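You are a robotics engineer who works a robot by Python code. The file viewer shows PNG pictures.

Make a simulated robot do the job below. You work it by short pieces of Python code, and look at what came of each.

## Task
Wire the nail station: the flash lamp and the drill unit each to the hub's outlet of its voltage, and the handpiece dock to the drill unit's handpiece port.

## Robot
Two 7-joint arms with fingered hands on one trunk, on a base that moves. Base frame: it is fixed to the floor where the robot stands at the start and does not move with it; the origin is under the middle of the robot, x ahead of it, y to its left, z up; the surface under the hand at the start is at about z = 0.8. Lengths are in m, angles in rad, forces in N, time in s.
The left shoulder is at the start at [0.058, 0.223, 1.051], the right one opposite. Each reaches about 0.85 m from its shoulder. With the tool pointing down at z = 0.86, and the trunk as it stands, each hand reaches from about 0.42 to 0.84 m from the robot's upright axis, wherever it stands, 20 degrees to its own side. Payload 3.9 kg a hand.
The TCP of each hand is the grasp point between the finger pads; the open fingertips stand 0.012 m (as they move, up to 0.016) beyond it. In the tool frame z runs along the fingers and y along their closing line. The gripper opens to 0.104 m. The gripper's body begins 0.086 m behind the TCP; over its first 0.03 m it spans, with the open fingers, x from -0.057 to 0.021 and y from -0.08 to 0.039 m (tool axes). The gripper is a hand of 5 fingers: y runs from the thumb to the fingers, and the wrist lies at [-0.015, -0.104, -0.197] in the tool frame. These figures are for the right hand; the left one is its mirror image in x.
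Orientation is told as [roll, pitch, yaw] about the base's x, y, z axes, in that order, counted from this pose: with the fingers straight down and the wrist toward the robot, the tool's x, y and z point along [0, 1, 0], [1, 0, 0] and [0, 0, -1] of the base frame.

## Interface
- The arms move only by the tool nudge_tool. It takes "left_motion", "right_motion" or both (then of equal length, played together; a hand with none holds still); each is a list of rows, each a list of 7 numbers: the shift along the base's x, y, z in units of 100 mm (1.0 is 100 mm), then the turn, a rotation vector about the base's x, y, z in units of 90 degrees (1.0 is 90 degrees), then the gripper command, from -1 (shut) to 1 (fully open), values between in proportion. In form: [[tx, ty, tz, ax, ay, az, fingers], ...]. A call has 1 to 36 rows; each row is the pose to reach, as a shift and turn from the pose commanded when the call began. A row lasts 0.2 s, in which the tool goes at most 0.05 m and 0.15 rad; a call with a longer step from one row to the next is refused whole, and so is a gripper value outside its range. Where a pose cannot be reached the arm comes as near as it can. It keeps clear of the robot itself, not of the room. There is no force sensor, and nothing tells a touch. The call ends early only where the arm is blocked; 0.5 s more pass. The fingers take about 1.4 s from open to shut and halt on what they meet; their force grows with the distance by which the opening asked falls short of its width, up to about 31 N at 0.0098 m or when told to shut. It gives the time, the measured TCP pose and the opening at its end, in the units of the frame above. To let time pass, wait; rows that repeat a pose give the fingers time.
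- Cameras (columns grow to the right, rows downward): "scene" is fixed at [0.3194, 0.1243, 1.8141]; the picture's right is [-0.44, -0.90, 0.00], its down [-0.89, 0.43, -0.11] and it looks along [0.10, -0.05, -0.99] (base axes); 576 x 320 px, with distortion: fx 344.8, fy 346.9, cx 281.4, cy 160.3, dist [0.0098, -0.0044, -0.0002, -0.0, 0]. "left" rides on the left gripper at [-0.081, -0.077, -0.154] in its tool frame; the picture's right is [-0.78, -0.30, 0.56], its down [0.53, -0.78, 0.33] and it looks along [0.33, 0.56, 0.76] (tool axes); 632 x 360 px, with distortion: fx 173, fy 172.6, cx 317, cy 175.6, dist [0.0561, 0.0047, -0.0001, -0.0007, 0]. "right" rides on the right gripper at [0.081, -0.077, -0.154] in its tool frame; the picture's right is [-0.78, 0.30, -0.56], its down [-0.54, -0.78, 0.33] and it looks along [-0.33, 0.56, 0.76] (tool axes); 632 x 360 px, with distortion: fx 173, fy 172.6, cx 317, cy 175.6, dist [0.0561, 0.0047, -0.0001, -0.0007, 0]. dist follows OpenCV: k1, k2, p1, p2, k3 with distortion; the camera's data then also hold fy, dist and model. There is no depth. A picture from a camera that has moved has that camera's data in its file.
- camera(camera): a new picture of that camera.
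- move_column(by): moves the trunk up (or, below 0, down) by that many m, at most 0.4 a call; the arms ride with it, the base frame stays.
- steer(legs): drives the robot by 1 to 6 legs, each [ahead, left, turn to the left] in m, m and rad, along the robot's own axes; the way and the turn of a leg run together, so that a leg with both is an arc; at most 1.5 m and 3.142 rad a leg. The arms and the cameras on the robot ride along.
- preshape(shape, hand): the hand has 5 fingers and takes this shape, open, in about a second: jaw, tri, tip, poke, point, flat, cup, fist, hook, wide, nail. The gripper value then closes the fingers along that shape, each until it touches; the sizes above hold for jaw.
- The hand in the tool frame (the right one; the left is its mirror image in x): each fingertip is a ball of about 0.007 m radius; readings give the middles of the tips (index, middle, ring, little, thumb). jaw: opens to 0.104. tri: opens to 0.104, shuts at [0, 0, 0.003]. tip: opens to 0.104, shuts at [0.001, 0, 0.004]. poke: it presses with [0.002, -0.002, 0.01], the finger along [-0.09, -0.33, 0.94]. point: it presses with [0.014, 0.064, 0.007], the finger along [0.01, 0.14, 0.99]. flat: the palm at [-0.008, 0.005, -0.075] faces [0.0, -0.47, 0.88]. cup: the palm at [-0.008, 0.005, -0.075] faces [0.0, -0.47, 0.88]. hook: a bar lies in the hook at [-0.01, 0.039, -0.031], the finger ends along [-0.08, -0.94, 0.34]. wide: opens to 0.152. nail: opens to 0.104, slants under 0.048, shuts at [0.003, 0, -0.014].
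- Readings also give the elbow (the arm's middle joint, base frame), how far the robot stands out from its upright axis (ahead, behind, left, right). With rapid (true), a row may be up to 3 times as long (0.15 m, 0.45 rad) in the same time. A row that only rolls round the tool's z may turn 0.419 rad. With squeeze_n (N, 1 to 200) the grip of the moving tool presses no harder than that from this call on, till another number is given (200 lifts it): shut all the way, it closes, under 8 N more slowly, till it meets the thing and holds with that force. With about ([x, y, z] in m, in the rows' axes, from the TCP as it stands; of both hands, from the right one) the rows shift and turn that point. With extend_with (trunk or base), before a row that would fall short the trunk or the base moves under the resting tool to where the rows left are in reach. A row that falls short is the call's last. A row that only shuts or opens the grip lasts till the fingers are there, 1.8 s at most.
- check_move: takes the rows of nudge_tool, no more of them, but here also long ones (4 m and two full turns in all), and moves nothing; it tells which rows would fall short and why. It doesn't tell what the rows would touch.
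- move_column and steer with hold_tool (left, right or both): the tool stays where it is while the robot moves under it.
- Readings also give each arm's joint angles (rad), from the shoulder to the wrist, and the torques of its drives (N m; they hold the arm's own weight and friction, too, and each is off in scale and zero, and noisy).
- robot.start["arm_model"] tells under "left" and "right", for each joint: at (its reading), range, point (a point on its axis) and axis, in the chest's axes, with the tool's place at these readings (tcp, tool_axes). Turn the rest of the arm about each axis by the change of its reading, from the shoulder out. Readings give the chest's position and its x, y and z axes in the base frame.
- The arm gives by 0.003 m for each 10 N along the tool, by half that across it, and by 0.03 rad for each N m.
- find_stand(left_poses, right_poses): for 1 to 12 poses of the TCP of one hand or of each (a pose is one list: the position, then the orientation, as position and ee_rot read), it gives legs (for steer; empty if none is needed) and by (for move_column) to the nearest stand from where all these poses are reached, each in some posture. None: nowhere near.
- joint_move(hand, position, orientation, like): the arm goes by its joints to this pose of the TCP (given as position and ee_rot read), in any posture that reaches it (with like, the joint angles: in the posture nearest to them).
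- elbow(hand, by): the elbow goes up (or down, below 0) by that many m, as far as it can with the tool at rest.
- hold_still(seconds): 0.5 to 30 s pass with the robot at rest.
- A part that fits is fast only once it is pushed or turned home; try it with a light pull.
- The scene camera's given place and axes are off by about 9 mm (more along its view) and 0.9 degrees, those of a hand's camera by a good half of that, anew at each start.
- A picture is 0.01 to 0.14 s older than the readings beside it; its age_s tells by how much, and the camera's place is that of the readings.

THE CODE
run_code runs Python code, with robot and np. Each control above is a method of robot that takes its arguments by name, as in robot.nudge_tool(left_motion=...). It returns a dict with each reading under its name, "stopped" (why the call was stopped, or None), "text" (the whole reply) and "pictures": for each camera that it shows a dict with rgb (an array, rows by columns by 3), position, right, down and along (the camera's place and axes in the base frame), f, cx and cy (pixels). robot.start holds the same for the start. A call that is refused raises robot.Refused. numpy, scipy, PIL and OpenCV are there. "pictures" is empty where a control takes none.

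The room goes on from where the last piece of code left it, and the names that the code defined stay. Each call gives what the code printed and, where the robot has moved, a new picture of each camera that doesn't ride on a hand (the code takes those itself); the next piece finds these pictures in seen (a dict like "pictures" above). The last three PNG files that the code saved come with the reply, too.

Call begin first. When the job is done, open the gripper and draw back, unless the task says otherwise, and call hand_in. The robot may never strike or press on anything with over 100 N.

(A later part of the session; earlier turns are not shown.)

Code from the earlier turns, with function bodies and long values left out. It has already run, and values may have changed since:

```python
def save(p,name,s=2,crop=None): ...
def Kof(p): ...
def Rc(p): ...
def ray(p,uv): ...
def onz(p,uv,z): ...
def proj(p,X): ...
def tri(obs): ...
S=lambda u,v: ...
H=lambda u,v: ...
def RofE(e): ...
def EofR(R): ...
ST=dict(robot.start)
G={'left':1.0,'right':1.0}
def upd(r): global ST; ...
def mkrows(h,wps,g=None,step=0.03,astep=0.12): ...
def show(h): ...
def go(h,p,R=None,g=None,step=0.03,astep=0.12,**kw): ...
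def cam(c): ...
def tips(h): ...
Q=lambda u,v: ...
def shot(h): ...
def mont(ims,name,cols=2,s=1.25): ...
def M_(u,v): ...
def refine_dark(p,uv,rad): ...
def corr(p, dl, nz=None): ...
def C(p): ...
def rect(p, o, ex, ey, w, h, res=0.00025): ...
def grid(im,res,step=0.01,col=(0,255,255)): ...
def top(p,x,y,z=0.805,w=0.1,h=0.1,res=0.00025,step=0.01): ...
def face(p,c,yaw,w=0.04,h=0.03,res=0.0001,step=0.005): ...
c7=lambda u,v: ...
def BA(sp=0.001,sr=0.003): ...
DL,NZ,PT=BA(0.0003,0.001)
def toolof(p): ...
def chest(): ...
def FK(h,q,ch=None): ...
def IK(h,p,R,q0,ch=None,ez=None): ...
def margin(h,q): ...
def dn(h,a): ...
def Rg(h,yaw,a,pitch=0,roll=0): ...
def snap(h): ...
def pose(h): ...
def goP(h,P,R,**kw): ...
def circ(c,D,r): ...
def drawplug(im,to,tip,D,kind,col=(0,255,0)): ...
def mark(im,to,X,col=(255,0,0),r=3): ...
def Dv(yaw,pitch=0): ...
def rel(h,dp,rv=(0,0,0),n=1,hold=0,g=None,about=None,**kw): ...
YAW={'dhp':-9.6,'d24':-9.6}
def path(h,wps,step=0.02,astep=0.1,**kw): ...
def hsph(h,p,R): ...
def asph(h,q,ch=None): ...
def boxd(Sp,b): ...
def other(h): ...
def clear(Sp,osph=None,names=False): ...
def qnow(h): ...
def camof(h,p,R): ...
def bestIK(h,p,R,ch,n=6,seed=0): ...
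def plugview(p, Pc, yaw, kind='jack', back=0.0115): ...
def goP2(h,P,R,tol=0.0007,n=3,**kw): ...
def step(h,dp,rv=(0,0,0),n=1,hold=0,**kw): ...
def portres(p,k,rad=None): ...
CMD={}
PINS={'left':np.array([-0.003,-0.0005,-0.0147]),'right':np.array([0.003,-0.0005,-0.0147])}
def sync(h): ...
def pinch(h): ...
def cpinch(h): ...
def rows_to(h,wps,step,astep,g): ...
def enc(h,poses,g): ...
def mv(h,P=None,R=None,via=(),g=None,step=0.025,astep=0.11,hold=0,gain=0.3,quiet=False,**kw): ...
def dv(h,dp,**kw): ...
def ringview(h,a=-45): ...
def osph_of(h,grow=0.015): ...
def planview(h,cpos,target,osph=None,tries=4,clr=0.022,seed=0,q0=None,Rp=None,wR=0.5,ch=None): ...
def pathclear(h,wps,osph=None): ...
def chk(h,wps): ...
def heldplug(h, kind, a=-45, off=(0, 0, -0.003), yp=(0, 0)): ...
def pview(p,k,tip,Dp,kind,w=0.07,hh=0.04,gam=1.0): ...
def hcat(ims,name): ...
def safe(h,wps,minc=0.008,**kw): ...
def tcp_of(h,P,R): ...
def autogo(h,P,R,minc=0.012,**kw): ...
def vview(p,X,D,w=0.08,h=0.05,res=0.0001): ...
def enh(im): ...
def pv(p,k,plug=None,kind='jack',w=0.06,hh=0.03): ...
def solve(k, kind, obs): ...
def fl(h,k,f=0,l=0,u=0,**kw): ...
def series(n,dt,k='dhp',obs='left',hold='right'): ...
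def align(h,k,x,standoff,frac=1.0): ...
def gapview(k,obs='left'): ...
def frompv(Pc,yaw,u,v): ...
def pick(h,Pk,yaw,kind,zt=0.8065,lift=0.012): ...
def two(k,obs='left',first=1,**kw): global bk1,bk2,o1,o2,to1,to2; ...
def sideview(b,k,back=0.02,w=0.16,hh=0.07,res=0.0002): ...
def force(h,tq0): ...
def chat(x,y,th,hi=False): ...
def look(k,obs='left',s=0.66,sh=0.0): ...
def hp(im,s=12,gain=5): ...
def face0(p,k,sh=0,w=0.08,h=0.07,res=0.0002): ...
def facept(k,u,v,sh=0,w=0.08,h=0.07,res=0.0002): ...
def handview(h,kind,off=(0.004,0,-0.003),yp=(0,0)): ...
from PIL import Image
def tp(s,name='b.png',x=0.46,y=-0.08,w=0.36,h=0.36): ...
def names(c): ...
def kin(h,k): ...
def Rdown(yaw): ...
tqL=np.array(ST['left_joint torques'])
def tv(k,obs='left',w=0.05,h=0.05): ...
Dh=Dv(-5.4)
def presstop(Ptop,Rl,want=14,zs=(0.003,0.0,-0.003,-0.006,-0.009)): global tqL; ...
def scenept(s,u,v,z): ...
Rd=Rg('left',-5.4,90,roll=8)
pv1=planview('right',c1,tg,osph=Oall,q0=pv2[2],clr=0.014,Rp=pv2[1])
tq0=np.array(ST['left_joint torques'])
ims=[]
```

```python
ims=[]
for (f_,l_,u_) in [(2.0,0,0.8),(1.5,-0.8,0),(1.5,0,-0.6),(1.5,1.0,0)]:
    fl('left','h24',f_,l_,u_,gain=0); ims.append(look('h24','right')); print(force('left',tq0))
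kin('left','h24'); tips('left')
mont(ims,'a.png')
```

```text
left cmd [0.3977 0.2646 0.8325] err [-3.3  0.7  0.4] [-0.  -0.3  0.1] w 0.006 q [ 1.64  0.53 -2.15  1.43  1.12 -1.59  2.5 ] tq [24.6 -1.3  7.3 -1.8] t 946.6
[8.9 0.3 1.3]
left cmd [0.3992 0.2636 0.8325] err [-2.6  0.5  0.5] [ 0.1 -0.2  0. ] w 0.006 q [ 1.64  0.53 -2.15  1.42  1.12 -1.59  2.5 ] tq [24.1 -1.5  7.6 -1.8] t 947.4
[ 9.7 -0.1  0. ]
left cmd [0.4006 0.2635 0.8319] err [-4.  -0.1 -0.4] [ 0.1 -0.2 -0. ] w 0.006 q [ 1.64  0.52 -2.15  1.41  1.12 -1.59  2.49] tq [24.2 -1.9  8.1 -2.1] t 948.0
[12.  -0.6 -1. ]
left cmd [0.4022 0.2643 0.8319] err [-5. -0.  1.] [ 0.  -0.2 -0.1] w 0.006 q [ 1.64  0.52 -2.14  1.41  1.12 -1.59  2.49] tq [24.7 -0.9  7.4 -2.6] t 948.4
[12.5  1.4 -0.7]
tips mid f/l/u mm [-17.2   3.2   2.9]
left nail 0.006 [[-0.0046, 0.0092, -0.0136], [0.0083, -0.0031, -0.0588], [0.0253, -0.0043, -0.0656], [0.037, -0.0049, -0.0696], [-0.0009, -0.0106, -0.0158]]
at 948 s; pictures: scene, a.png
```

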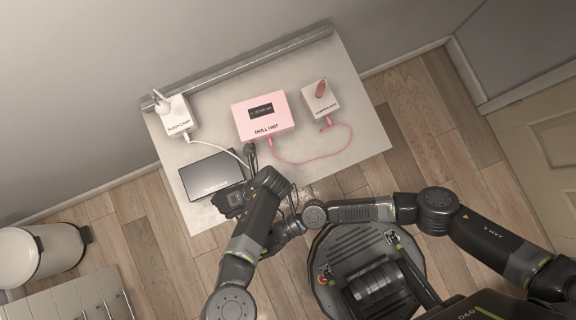

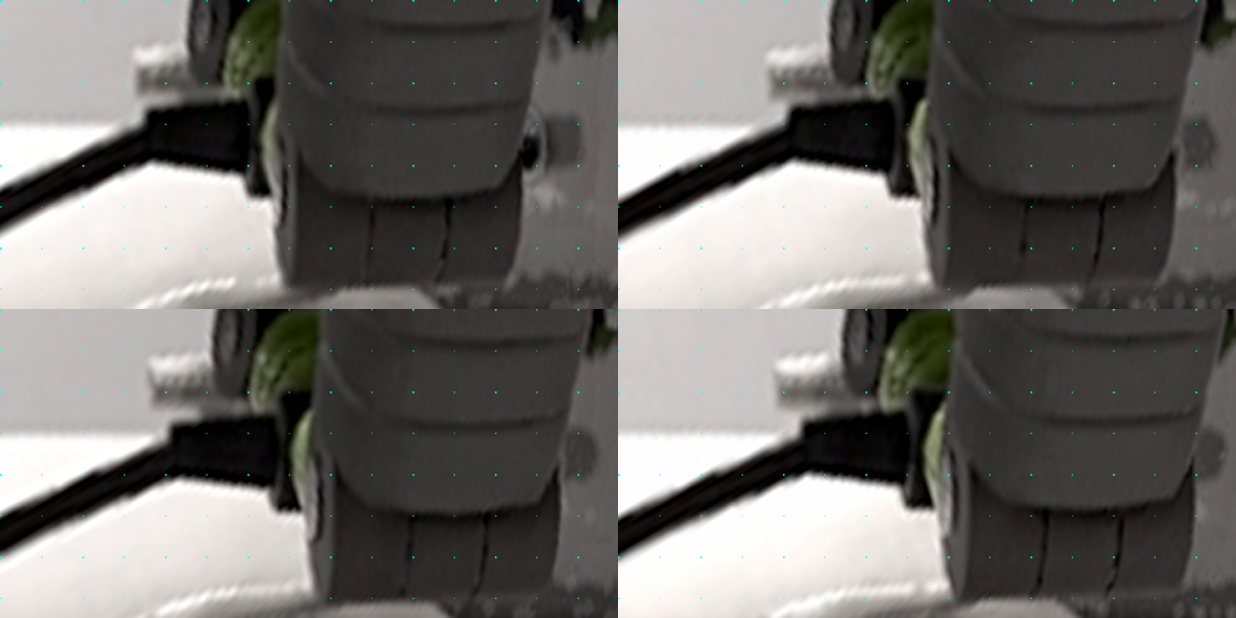

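```python
fl('left','h24',-4.0,0,0.3,gain=0); print(force('left',tq0))
mv('left',g=-0.7,hold=3,gain=0); tips('left')
Pn=cpinch('left')
mv('left',Pn+[0,-0.001,0.012]-Dh*0.002,Rd,step=0.005)
mv('left',Pn+[0,-0.002,0.045]-Dh*0.006,Rd,step=0.01)
mv('left',np.array([0.40,0.31,0.97]),Rg('left',-9.6,90),step=0.02)
pr=snap('right'); Image.fromarray(np.rot90(pr['rgb'],2)).resize((1580,900),Image.LANCZOS).save('b.png')
mont([look('h24','right')],'a.png',cols=1)
```

```text
left cmd [0.3982 0.2647 0.8322] err [ 0.  -0.9 -0.6] [-0.1 -0.3 -0.1] w 0.006 q [ 1.64  0.53 -2.14  1.42  1.12 -1.59  2.5 ] tq [23.4 -0.1  5.9 -1.2] t 949.2
[4.  1.6 1.6]
left cmd [0.3982 0.2647 0.8322] err [-0.3 -1.1  0.9] [ 0.1 -0.3 -0.1] w 0.014 q [ 1.64  0.53 -2.14  1.42  1.12 -1.6   2.5 ] tq [20.5  0.   3.5 -0.8] t 951.2
left nail 0.014 [[-0.0035, 0.0148, -0.0144], [0.0083, -0.0031, -0.0588], [0.0253, -0.0043, -0.0656], [0.037, -0.0049, -0.0696], [-0.0035, -0.0154, -0.0154]]
left cmd [0.3963 0.2639 0.8442] err [-1.   0.7 -0.4] [ 0.  -0.1  0. ] w 0.0161 q [ 1.66  0.53 -2.13  1.42  1.14 -1.63  2.45] tq [21.5 -0.9  5.3 -0.5] t 952.3
left cmd [0.3923 0.2633 0.8772] err [ 0.8  0.5 -0.1] [ 0.1 -0.3 -0.1] w 0.0161 q [ 1.72  0.56 -2.1   1.48  1.16 -1.68  2.44] tq [21.3 -0.7  6.1 -0.2] t 953.6
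left cmd [0.4  0.31 0.97] err [ 0.9 -0.7 -1.8] [-0.2  0.  -0.2] w 0.0161 q [ 1.91  0.76 -2.04  1.53  1.24 -1.65  2.13] tq [20.2 -2.3  7.1 -0.6] t 955.2
at 955 s; pictures: scene, b.png, a.png
```

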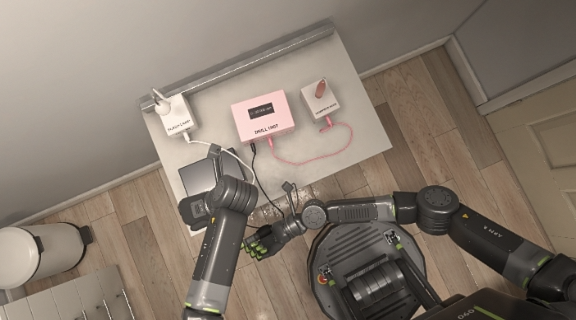

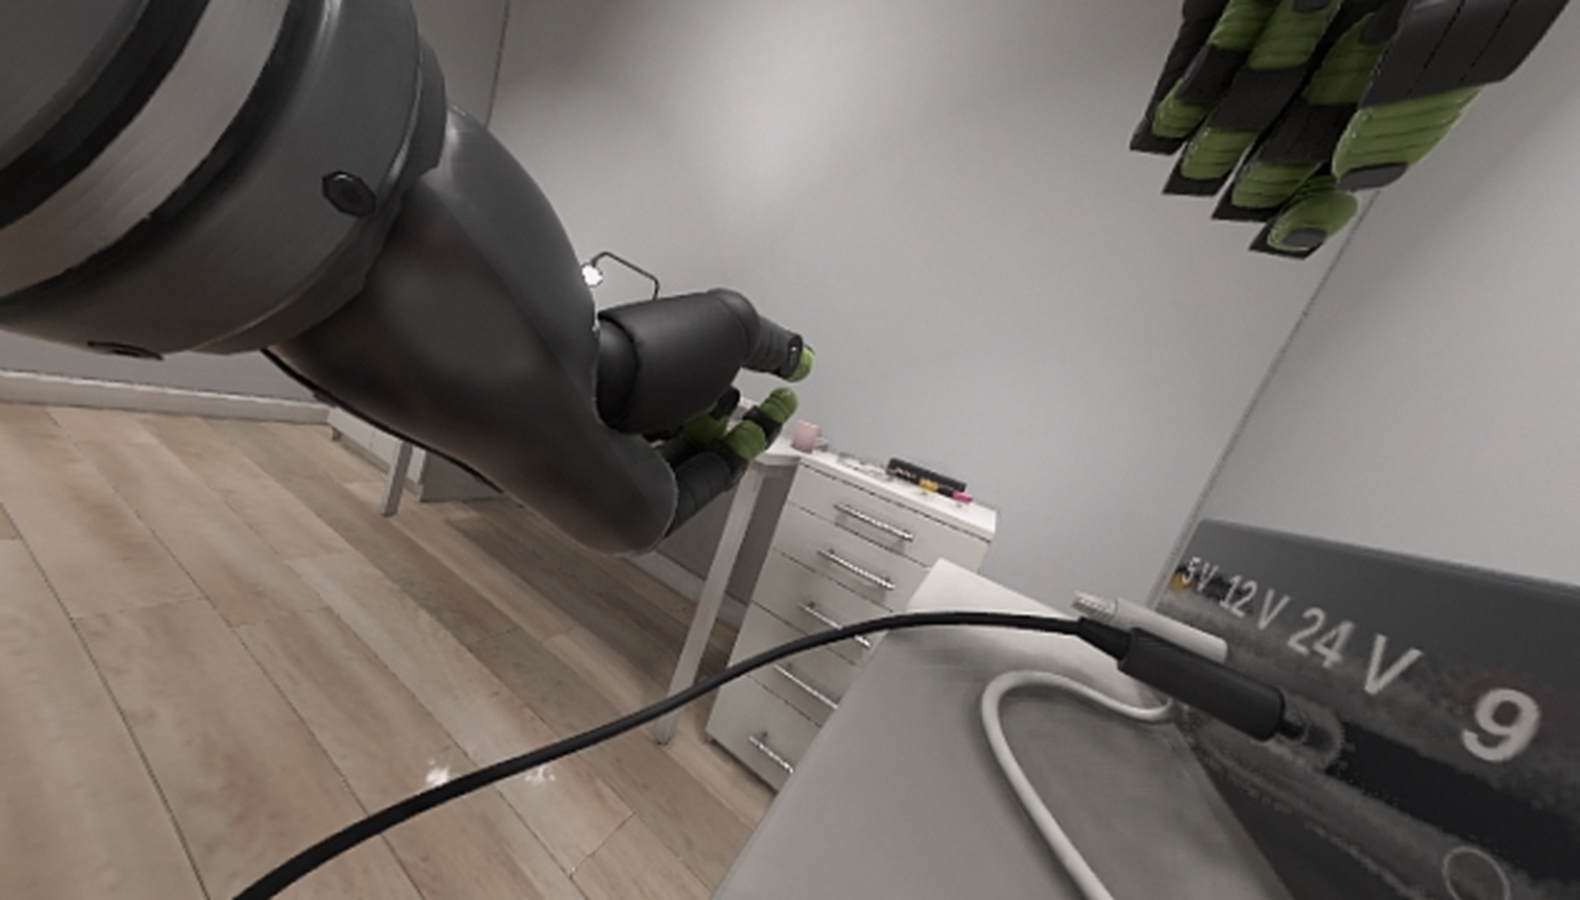

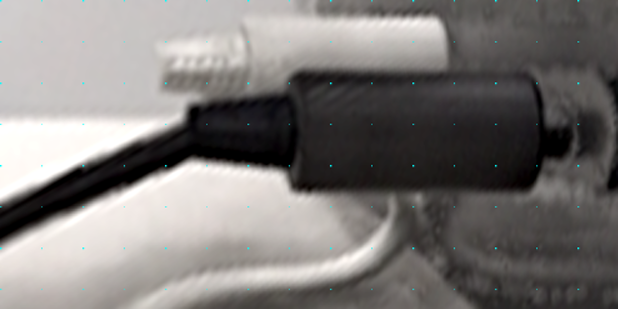

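```python
wr=[(pv1[0]+[-0.02,-0.05,0.01],pv1[1]),(np.array([0.20,0.08,0.96]),pv1[1])]
print(chk('right',wr),pathclear('right',wr,osph_of('left')))
for w_ in wr: mv('right',*w_,step=0.025)
Rp=Rg('right',-5.4,-42,roll=4); zr=Rp[:,2]
for via in ([],[(np.array([0.28,-0.05,1.0]),Rdown(60))],[(np.array([0.28,-0.2,1.0]),Rdown(20))]):
    w=via+[(np.array([0.33,-0.02,0.99]),Rp)]
    print(chk('right',w),pathclear('right',w,osph_of('left')))
wl=[(np.array([0.42,0.26,1.0]),Rdown(-53))]
print(chk('left',wl),pathclear('left',wl,osph_of('right')))
```

```text
every row is in reach
path clearance {}
True 0.03
right cmd [0.2327 0.2152 0.9161] err [0.5 1.8 0. ] [-0.1  0.2 -0.1] w 0.0064 q [ 1.24  0.12 -1.74  1.54  2.1  -0.22  2.57] tq [12.3 -2.8  7.5  2.9] t 956.6
right cmd [0.2  0.08 0.96] err [ 0.9 -1.3  2. ] [ 0.1  0.1 -0.2] w 0.0064 q [ 1.36  0.55 -1.8   2.01  2.08 -0.19  2.62] tq [11.   0.3  7.2  3. ] t 958.3
right hand would fall short: row 5, 6, 7, 8 (row 5: joint 5, 7 at its end (1 is at the shoulder); short by 0.007 m and 0.105 rad; another posture of the arm reaches the last pose; with extend_with the robot looks for a place from which the rows are in reach)
path clearance {}
False 0.03
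right hand would fall short: row 12, 13, 14, 15 (row 12: joint 5, 7 at its end (1 is at the shoulder); short by 0.004 m and 1.763 rad; another posture of the arm reaches the last pose; with extend_with the robot looks for a place from which the rows are in reach)
path clearance {}
False 0.03
right hand would fall short: row 12, 13, 14, 15 (row 12: joint 5, 7 at its end (1 is at the shoulder); short by 0.01 m and 1.553 rad; another posture of the arm reaches the last pose; with extend_with the robot looks for a place from which the rows are in reach)
path clearance {}
False 0.03
every row is in reach
path clearance {}
True 0.03
at 958 s; pictures: scene
```

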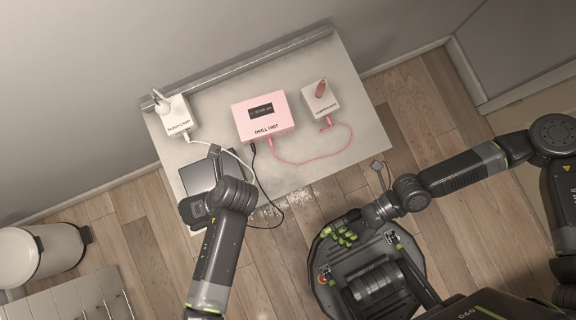

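```python
w=[(np.array([0.23,-0.27,1.06]),CMD['right'][1])]
print(chk('right',w)); mv('right',*w[0],step=0.04)
w=[(np.array([0.33,-0.24,1.03]),Rp)]
ok=chk('right',w); print(ok,pathclear('right',w))
if ok: mv('right',*w[0],step=0.04)
mv('left',*wl[0],step=0.03)
```

```text
every row is in reach
True
right cmd [ 0.23 -0.27  1.06] err [-2.3 -4.5 -1.9] [ 0.2  0.  -0. ] w 0.0064 q [ 1.13  1.45 -1.22  1.89  2.72 -1.22  1.96] tq [6.7 5.6 6.9 1.5] t 960.8
right hand would fall short: row 5, 6, 7, 8 (row 5: joint 5, 7 at its end (1 is at the shoulder); short by 0.008 m and 0.157 rad; another posture of the arm reaches the last pose; with extend_with the robot looks for a place from which the rows are in reach)
path clearance {}
False 0.03
left cmd [0.42 0.26 1.  ] err [ 0.5  1.1 -0.5] [-0.1  0.   0.1] w 0.0161 q [ 1.76  0.98 -1.74  1.31  2.08 -1.03 -0.74] tq [18.5 -1.6  8.9 -0.1] t 966.6
at 967 s; pictures: scene
```

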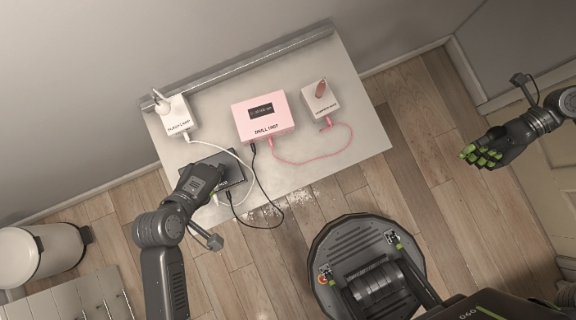

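```python
try:
    r=robot.joint_move(hand='right',position=[0.375,-0.30,1.06],orientation=list(map(float,EofR(Rp))),like=[1.1,1.15,-0.87,2.09,1.28,-0.82,-0.76])
    upd(r); sync('right'); print(r['stopped']); show('right')
except robot.Refused as e: print('refused',e)
r=robot.preshape(shape='poke',hand='left'); upd(r); G['left']=1; PINS['left']=np.array([-0.002,-0.002,0.01]); sync('left')
mv('right',g=-0.55); tips('right')
```

```text
None
right p [ 0.3747 -0.3014  1.0595] e [-0.837 -0.068  1.48 ] w 0.0064 q [1.07, 1.227, -0.81, 2.042, 1.496, -0.805, -0.997] elb [0.0017, -0.5842, 1.1109] t 970.5
right cmd [ 0.3784 -0.3024  1.0562] err [-0.1  0.2 -0.3] [ 0.1  0.1 -0. ] w 0.0242 q [ 1.07  1.23 -0.81  2.04  1.5  -0.8  -0.99] tq [8.7 5.1 7.2 1. ] t 972.9
right tip 0.0242 [[-0.0003, 0.0187, 0.0036], [-0.0095, -0.0047, -0.0467], [-0.0255, -0.0061, -0.055], [-0.036, -0.0077, -0.0627], [0.0002, -0.0188, 0.0031]]
at 973 s; pictures: scene
```

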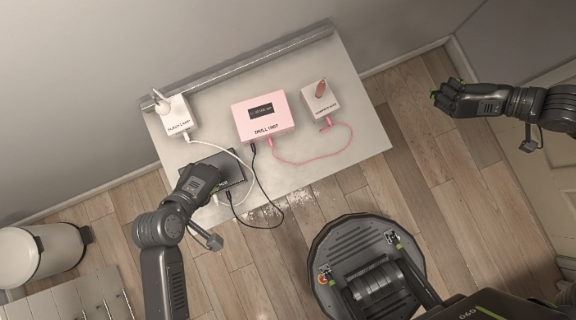

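```python
r=robot.steer(legs=[[0.075,0.135,0]]); upd(r); sync('left'); sync('right'); print(r['stopped'],ST['robot x, y, heading'],pinch('left'),pinch('right'))
PT['h24']=PT['h24']+Dh*0.004
Ppl=PT['h24']-Dh*0.0205+[0,0,0.0005]
Ptop=PT['h24']+Dh*0.060; Ptop[2]=0.869
wl=[(Ptop+[0,0,0.08],Rdown(-53)),(Ptop+[0,0,0.02],Rdown(-53))]
print(chk('left',wl),pathclear('left',wl,osph_of('right')))
for w_ in wl: mv('left',*w_,step=0.02)
pl=snap('left')
Image.fromarray(pl['rgb']).resize((1580,900),Image.LANCZOS).save('a.png')
Image.fromarray(top(pl,Ppl[0],Ppl[1],z=0.830,w=0.16,h=0.12,res=0.00015,step=0.01)).save('b.png')
print(Ppl)
```

```text
None [-0.0665, 0.0757, 0.008] [0.4943 0.4013 0.9742] [ 0.4534 -0.1644  1.0564]
every row is in reach
path clearance {'wcord2': (0.011, 0), 'hub': (0.018, 0)}
True 0.011
left cmd [0.4776 0.2544 0.949 ] err [-2.1  0.3 -1. ] [ 0.1 -0.2  0. ] w 0.0003 q [ 1.83  0.82 -1.9   1.58  1.89 -0.77 -0.29] tq [19.8 -1.4  9.1 -0.3] t 976.9
left cmd [0.4776 0.2544 0.889 ] err [-0.6  2.8  1.5] [ 0.1 -0.1  0.2] w 0.0003 q [ 1.7   0.8  -1.9   1.55  1.83 -0.68 -0.32] tq [20.9 -1.   9.3  0.3] t 978.5
[0.3974 0.262  0.8295]
at 979 s; pictures: scene, a.png, b.png
```

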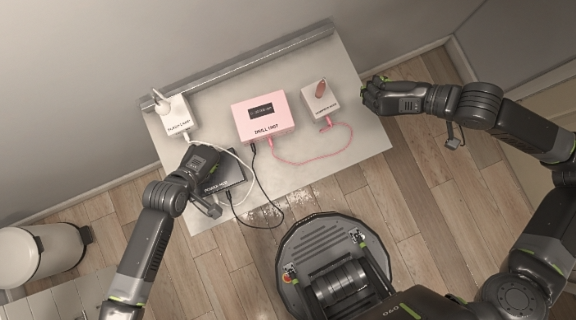

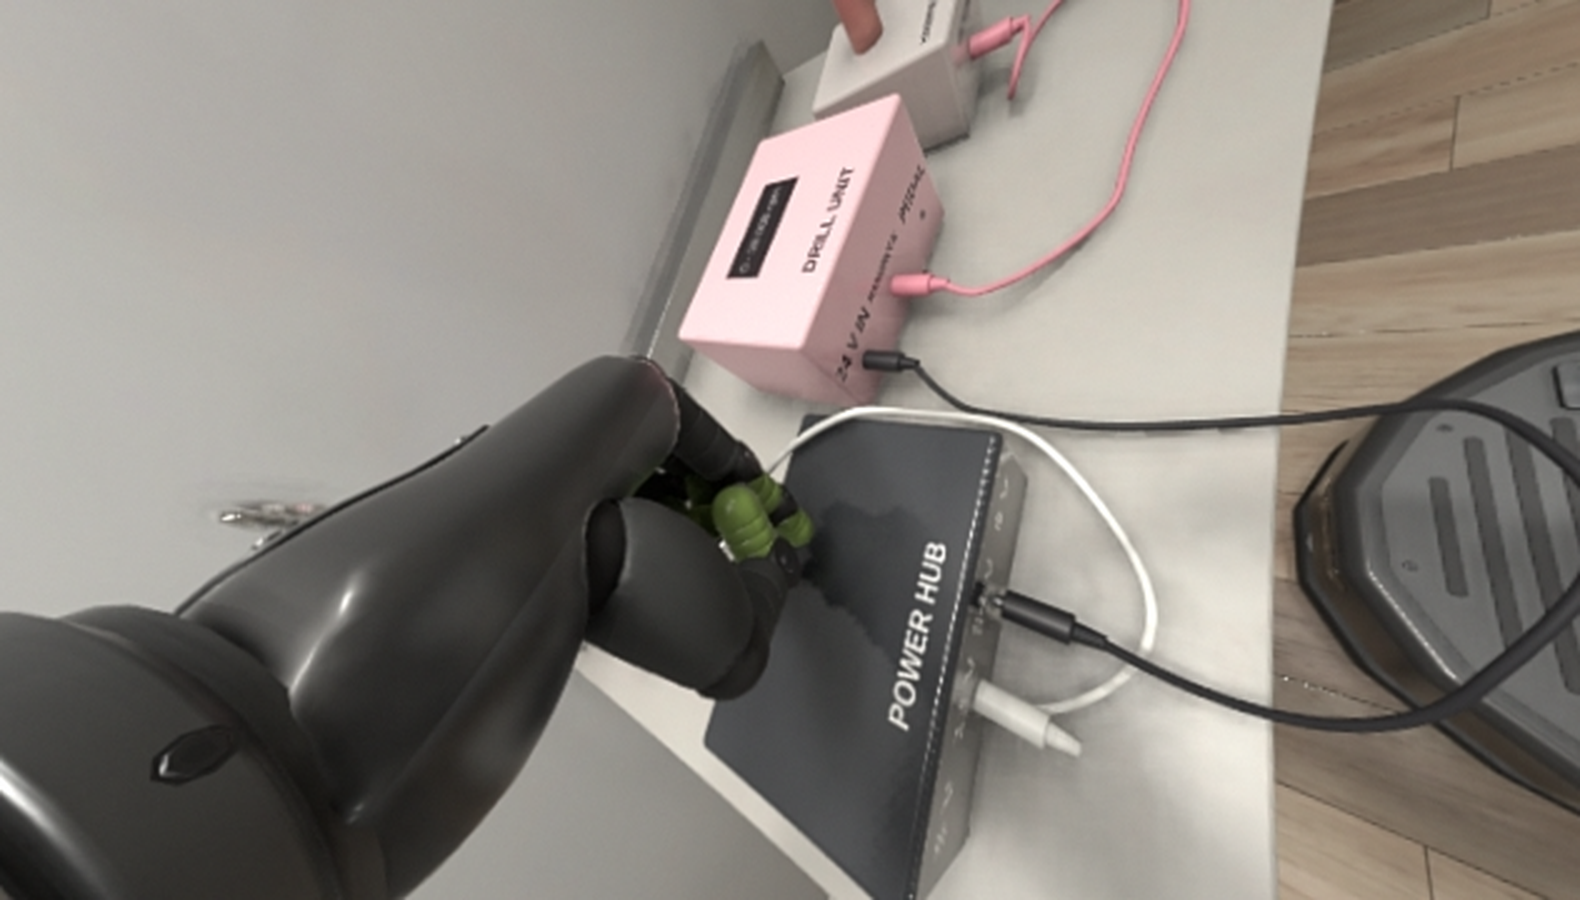

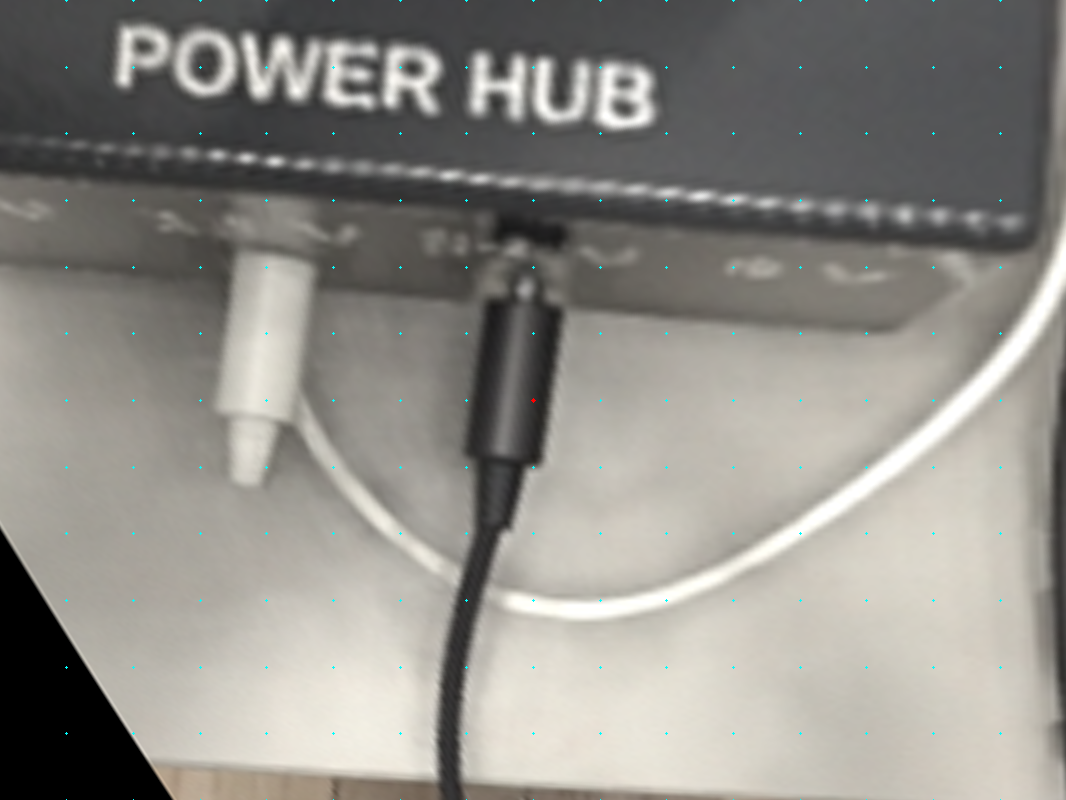

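```python
PT['h24']=np.array([0.4160,0.2625,0.829])
Rp=Rg('right',-5.4,-42,roll=8); zr=Rp[:,2]
Ppl=np.array([0.3955,0.2637,0.8295])
wr=[(np.array([0.37,0.0,1.0]),Rp),(Ppl-zr*0.09+[0,-0.03,0.02],Rp),(Ppl-zr*0.04+[0,0,0.005],Rp),(Ppl-Dh*0.004+[0,0,0.018],Rp),(Ppl,Rp)]
print(chk('right',wr),pathclear('right',wr,osph_of('left')))
mv('right',*wr[0],step=0.03,g=-0.6); mv('right',*wr[1],step=0.03); mv('right',*wr[2],step=0.012); mv('right',*wr[3],step=0.008)
tips('right')
pl=snap('left'); pr=snap('right')
Image.fromarray(np.rot90(pr['rgb'],1)[210:420,100:300]).resize((800,840),Image.LANCZOS).save('a.png')
Image.fromarray(top(pl,Ppl[0],Ppl[1],z=0.831,w=0.12,h=0.1,res=0.00015,step=0.01)).save('b.png')
kin('right','h24')
```

```text
every row is in reach
path clearance {'wcord': (0.007, 2), 'hub': (0.009, 0), 'plugW': (-0.0, 1), 'other': (0.03, 3), 'table': (0.019, 0)}
True -0.0
right cmd [0.37 0.   1.  ] err [0.  0.6 0.1] [-0.2  0.   0.1] w 0.0194 q [ 0.92  0.87 -0.93  2.42  0.67 -1.03 -0.27] tq [8.6 2.8 5.7 2.6] t 980.4
right cmd [0.3281 0.2317 0.9091] err [-0.1  0.4  0.6] [ 0.1 -0.1  0.1] w 0.0194 q [ 0.79  0.1  -1.31  2.04 -0.01 -1.25 -0.1 ] tq [ 8.8 -4.   5.3  5.4] t 982.9
right cmd [0.3656 0.2628 0.861 ] err [ 0.7 -0.3 -0.3] [ 0.1 -0.1  0. ] w 0.0194 q [ 0.78  0.05 -1.33  1.78 -0.04 -1.04 -0.09] tq [10.1 -4.8  5.3  6. ] t 984.7
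right cmd [0.3915 0.2641 0.8475] err [-0.3  1.4  0.1] [ 0.  -0.2  0.1] w 0.0194 q [ 0.79  0.05 -1.32  1.69 -0.02 -0.96 -0.1 ] tq [10.5 -5.3  5.5  5.8] t 986.0
right tip 0.0194 [[0.0007, 0.0171, 0.0046], [-0.0095, -0.0047, -0.0467], [-0.025, -0.0065, -0.0559], [-0.0363, -0.0084, -0.0612], [0.0005, -0.0188, 0.0031]]
tips mid f/l/u mm [-25.9   1.5  18.4]
at 986 s; pictures: scene, a.png, b.png
```

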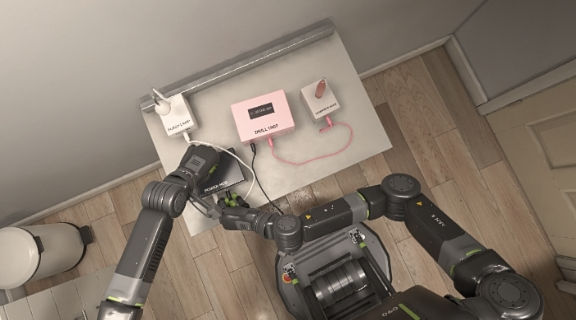

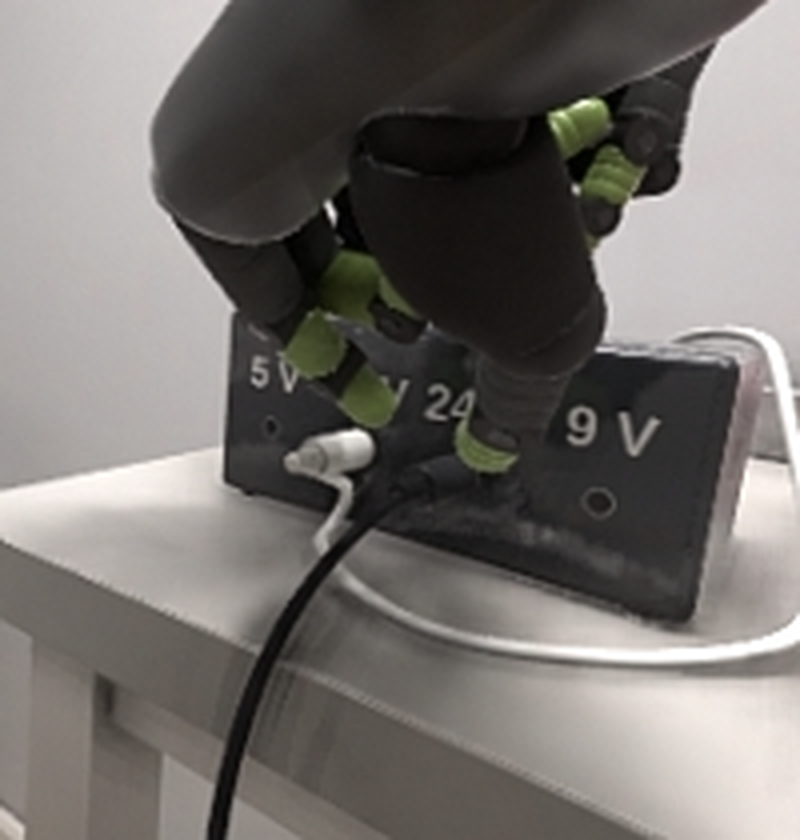

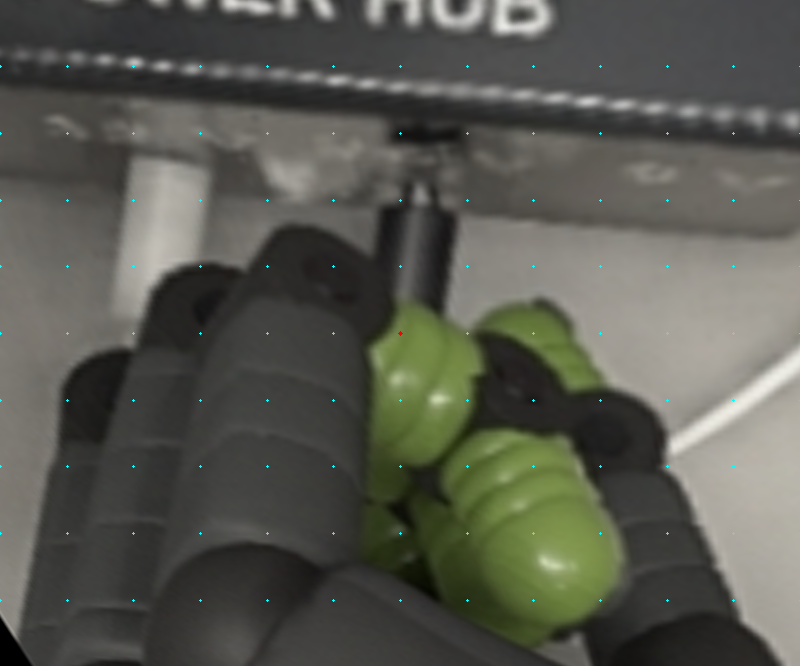

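```python
Ppl[1]-=0.0005
mv('right',Ppl,Rp,step=0.005,hold=1); kin('right','h24'); tips('right')
presstop(Ptop,Rdown(-53))
mv('right',g=-1,hold=2,squeeze_n=22,gain=0); tips('right')
tqR=np.array(ST['right_joint torques'])
ims=[tv('h24')]
for i in range(3):
    fl('right','h24',2.7,-0.9,0.0,gain=0); print('F',force('right',tqR),force('left',tqL)); ims.append(tv('h24'))
Image.fromarray(np.hstack(ims)).save('a.png')
```

```text
right cmd [0.3955 0.2632 0.8295] err [-0.7 -1.1 -0.4] [ 0.   0.2 -0. ] w 0.0194 q [ 0.77  0.05 -1.32  1.64 -0.05 -0.9  -0.09] tq [10.2 -5.6  5.2  5.7] t 987.2
tips mid f/l/u mm [-21.4  -0.9  -0.6]
right tip 0.0194 [[0.0007, 0.0171, 0.0046], [-0.0095, -0.0047, -0.0467], [-0.025, -0.0065, -0.0559], [-0.0363, -0.0084, -0.0612], [0.0005, -0.0188, 0.0031]]
0.003 [ 1.9  0.  -1.7] [0.476  0.2538 0.8737] [-0.0024, 0.0009, 0.003]
0.0 [-0.1  0.8 -5.6] [0.4786 0.2542 0.8741] [-0.0027, 0.0002, 0.0027]
-0.003 [ -0.4   0.6 -10.4] [0.4787 0.2518 0.8733] [-0.0026, -0.0008, 0.003]
-0.006 [ -0.3   0.9 -15.8] [0.4792 0.2509 0.8722] [-0.0026, -0.0028, 0.0013]
right cmd [0.3953 0.2629 0.8294] err [-0.7 -0.9  0.4] [ 0.   0.1 -0.1] w 0.0035 q [ 0.77  0.05 -1.32  1.64 -0.05 -0.9  -0.09] tq [10.4 -6.1  4.9  5.6] t 993.0
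right tip 0.0035 [[0.0028, 0.0087, 0.0049], [-0.0092, -0.0024, -0.0557], [-0.0238, -0.0066, -0.0639], [-0.0352, -0.0069, -0.0688], [0.0011, -0.013, 0.0038]]
right cmd [0.3979 0.2617 0.8294] err [-2.8  0.8  0.6] [0.  0.  0.2] w 0.0053 q [ 0.77  0.05 -1.32  1.64 -0.04 -0.9  -0.1 ] tq [12.  -3.9  6.6  5.2] t 993.9
F [ 1.8 -4.2  2.3] [ -1.4   2.  -13.3]
right cmd [0.4005 0.2606 0.8294] err [-4.2  2.4  0.2] [0.2 0.1 0.3] w 0.0044 q [ 0.78  0.06 -1.32  1.64 -0.03 -0.89 -0.1 ] tq [13.3 -1.9  7.8  4.2] t 994.6
F [ 4.7 -6.5  2.8] [ -0.6   1.6 -11.9]
right cmd [0.4031 0.2594 0.8294] err [-4.2  1.4  1.6] [0.1 0.1 0.4] w 0.0045 q [ 0.78  0.06 -1.32  1.63 -0.03 -0.89 -0.1 ] tq [12.4 -1.3  7.7  3.8] t 995.5
F [ 4.5 -7.1  1.7] [-1.5  1.8 -8.9]
at 996 s; pictures: scene, a.png
```

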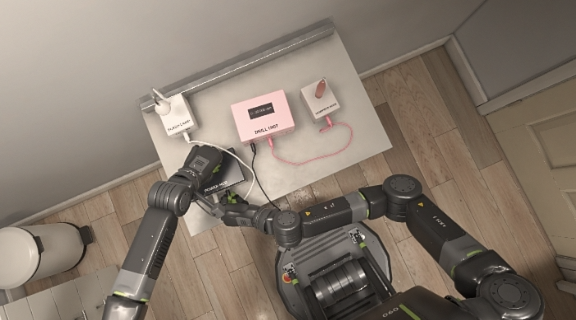

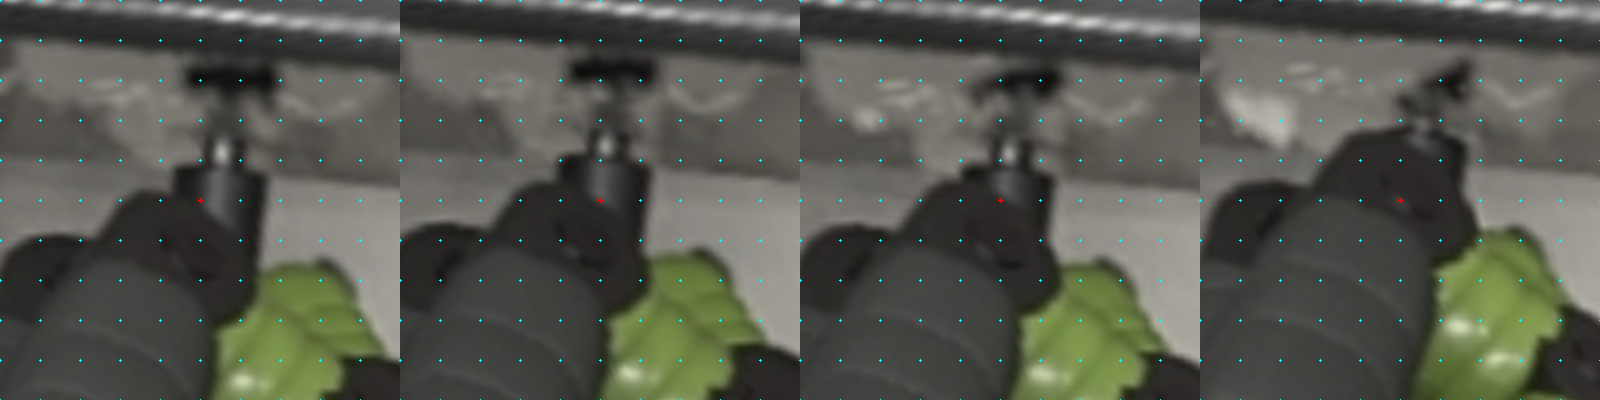

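```python
mv('left',Ptop+[0,0,-0.0095],Rdown(-53),step=0.003,gain=0); print(force('left',tqL),ST['left_fingertips'][0])
ims=[]
for i in range(2):
    fl('right','h24',2.7,0.4,0.0,gain=0); print('F',force('right',tqR),force('left',tqL)); ims.append(tv('h24'))
Image.fromarray(np.hstack(ims)).save('a.png'); kin('right','h24')
```

```text
left cmd [0.4776 0.2544 0.8595] err [ 0.8 -2.7  9.2] [-0.3 -0.7  0.2] w 0.0003 q [ 1.66  0.78 -1.92  1.53  1.82 -0.62 -0.32] tq [12.3  0.1  0.8  0.8] t 996.4
[ -2.2   2.8 -14.6] [-0.004, -0.0091, -0.0012]
right cmd [0.4058 0.2596 0.8294] err [-7.   1.4  1.4] [0.1 0.1 0.4] w 0.0041 q [ 0.78  0.06 -1.32  1.63 -0.02 -0.88 -0.1 ] tq [13.9 -1.4  8.5  4. ] t 997.4
F [ 5.7 -7.3  3.6] [ -1.6   2.3 -14.9]
right cmd [0.4086 0.2597 0.8294] err [-8.6  1.3  0.3] [0.1 0.3 0.4] w 0.0042 q [ 0.78  0.06 -1.32  1.62 -0.01 -0.88 -0.1 ] tq [15.3 -1.9  9.7  3.4] t 998.3
F [10.3 -4.2  3.4] [  0.4   0.6 -17.4]
tips mid f/l/u mm [-17.4  -0.7   0. ]
at 998 s; pictures: scene, a.png
```

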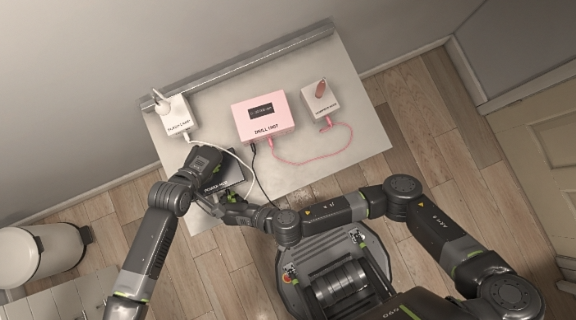

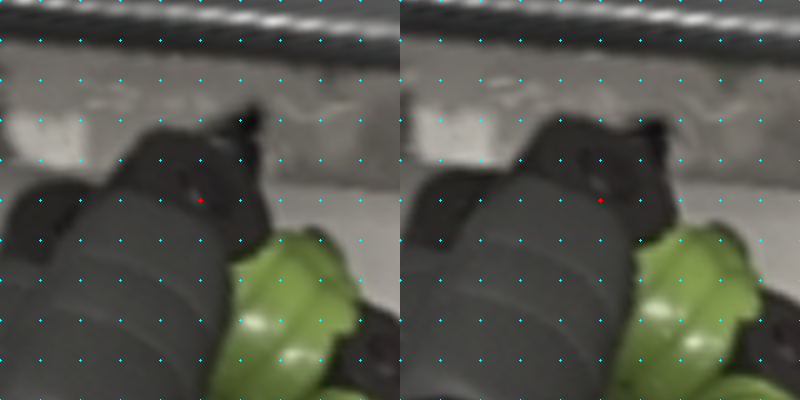

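```python
fl('right','h24',-7.5,1.8,0.0,gain=0); print('F',force('right',tqR))
mv('right',g=-0.6,hold=3,gain=0); tips('right')
Pn=cpinch('right')
mv('right',Pn-Dh*0.004+[0,0,0.02],Rp,step=0.006)
mv('right',Pn-zr*0.08+[0,-0.02,0.015],Rp,step=0.015)
mv('left',Ptop+[0,0,0.02],Rdown(-53),step=0.008)
pl=snap('left')
Image.fromarray(top(pl,Ppl[0]+0.005,Ppl[1]+0.015,z=0.830,w=0.12,h=0.08,res=0.0001,step=0.01)).save('b.png')
pr=snap('right')
Image.fromarray(np.rot90(pr['rgb'],1)).resize((720,1264),Image.LANCZOS).save('a.png')
```

```text
right cmd [0.4013 0.2622 0.8294] err [-2.2  0.2 -0.3] [ 0.  -0.   0.1] w 0.0043 q [ 0.78  0.05 -1.32  1.63 -0.03 -0.89 -0.1 ] tq [11.4 -5.2  6.5  5.3] t 999.4
F [ 2.3 -1.2  1.3]
right cmd [0.4013 0.2622 0.8294] err [ 0.3 -1.5  0.3] [ 0.  0. -0.] w 0.0203 q [ 0.78  0.05 -1.32  1.63 -0.03 -0.89 -0.1 ] tq [10.4 -5.3  5.3  5.9] t 1001.3
right tip 0.0203 [[0.0004, 0.0182, 0.0035], [-0.0083, -0.0047, -0.0479], [-0.0244, -0.0065, -0.0549], [-0.036, -0.0084, -0.0621], [0.0007, -0.0178, 0.0034]]
right cmd [0.3973 0.2626 0.8494] err [-0.3 -1.5  0.6] [ 0. -0. -0.] w 0.0203 q [ 0.8   0.05 -1.3   1.68 -0.   -0.94 -0.12] tq [10.8 -5.6  5.2  5.7] t 1002.6
right cmd [0.3414 0.2404 0.8974] err [1.1 0.2 0.2] [-0.1 -0.1  0. ] w 0.0203 q [ 0.8   0.09 -1.31  1.96 -0.   -1.19 -0.11] tq [ 9.9 -4.9  5.4  5.3] t 1005.1
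left cmd [0.4776 0.2544 0.889 ] err [ 0.6 -0.8  1.3] [-0.1 -0.   0.1] w 0.0003 q [ 1.73  0.79 -1.94  1.56  1.85 -0.66 -0.31] tq [19.7 -1.6  9.1  0.1] t 1006.5
at 1006 s; pictures: scene, b.png, a.png
```

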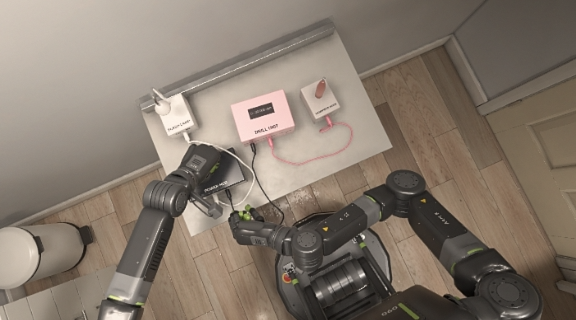

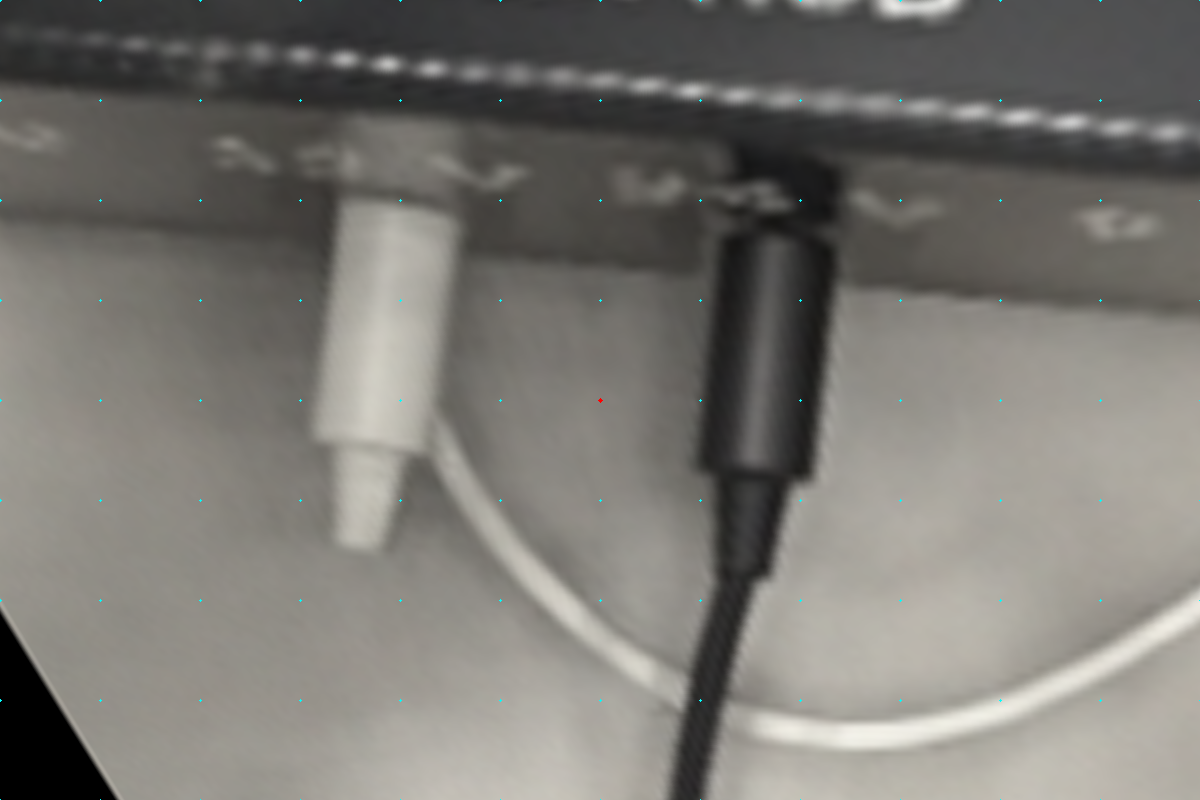

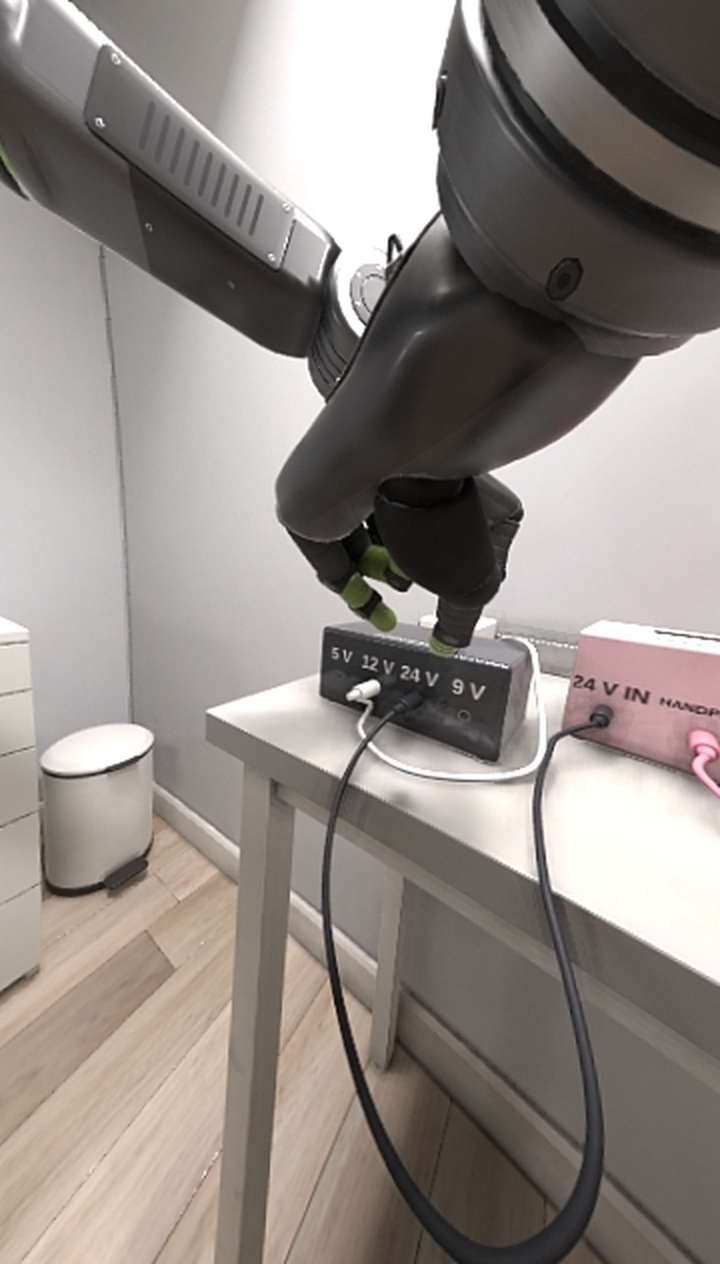

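```python
Dh=Dv(-4.8); Lh=np.array([-Dh[1],Dh[0],0])
for k in ('h12','h24'): YAW[k]=-4.8
PT['h12']=np.array([0.4202,0.2985,0.829]); PT['h24']=PT['h12']-Lh*0.038
Pc=(PT['h12']+PT['h24'])/2; Pc[2]=0.853
Rp=Rg('right',-4.8,-42,roll=0); zr=Rp[:,2]
wr=[(Pc-Dh*0.05+[0,0,0.02],Rp),(Pc-Dh*0.012,Rp),(Pc+Dh*0.036,Rp)]
mv('left',Ptop+[0.02,0.02,0.07],Rdown(-53),step=0.02)
print(chk('right',wr),pathclear('right',wr[:2],osph_of('left')))
mv('right',*wr[0],g=-1,step=0.015); mv('right',*wr[1],step=0.008); tips('right')
tqR=np.array(ST['right_joint torques'])
for f_ in (0.0,0.012):
    mv('right',Pc+Dh*f_,Rp,step=0.004,gain=0); print(force('right',tqR))
pl=snap('left')
Image.fromarray(pl['rgb']).resize((1580,900),Image.LANCZOS).save('a.png')
pr=snap('right')
Image.fromarray(np.rot90(pr['rgb'],1)[180:450,60:330]).resize((810,810),Image.LANCZOS).save('b.png')
```

```text
left cmd [0.4976 0.2744 0.939 ] err [ 0.  -0.6  1. ] [-0.1 -0.2  0.2] w 0.0003 q [ 1.77  0.8  -1.85  1.47  1.94 -0.8  -0.41] tq [20.9 -1.9  8.9 -0.2] t 1007.4
every row is in reach
path clearance {'hub': (-0.0, 0), 'plugW': (0.011, 0), 'wcord': (0.027, 2)}
True -0.0
right cmd [0.3688 0.2838 0.873 ] err [ 1.9 -1.5  0.6] [-0.  -0.  -0.2] w 0.0 q [ 0.92 -0.05 -1.39  1.69  0.09 -1.18 -0.12] tq [10.5 -5.1  5.8  5.1] t 1009.5
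right cmd [0.4067 0.2806 0.853 ] err [-0.9  0.5 -0.4] [ 0.  -0.1 -0.2] w 0.0 q [ 1.04 -0.03 -1.49  1.56  0.16 -1.03 -0.01] tq [12.  -4.1  6.5  4.6] t 1011.4
right tip 0.0 [[0.0026, 0.003, 0.0039], [-0.0077, -0.0021, -0.0584], [-0.0259, -0.0042, -0.0662], [-0.0375, -0.0057, -0.0715], [-0.0042, -0.003, 0.002]]
right cmd [0.4186 0.2796 0.853 ] err [-5.8  3.3 -0. ] [0.1 0.3 0.1] w 0.0 q [ 1.05 -0.03 -1.48  1.53  0.18 -1.   -0.02] tq [14.6 -0.5  7.9  1.6] t 1012.7
[ 8.6 -0.6 -0.5]
right cmd [0.4306 0.2786 0.853 ] err [-4.6  0.8 -1. ] [0.1 0.4 0.1] w 0.0 q [ 1.06 -0.03 -1.48  1.5   0.2  -0.97 -0.04] tq [15.3 -0.5  8.4  1.6] t 1013.8
[ 9.5 -0.4  0.4]
at 1014 s; pictures: scene, a.png, b.png
```

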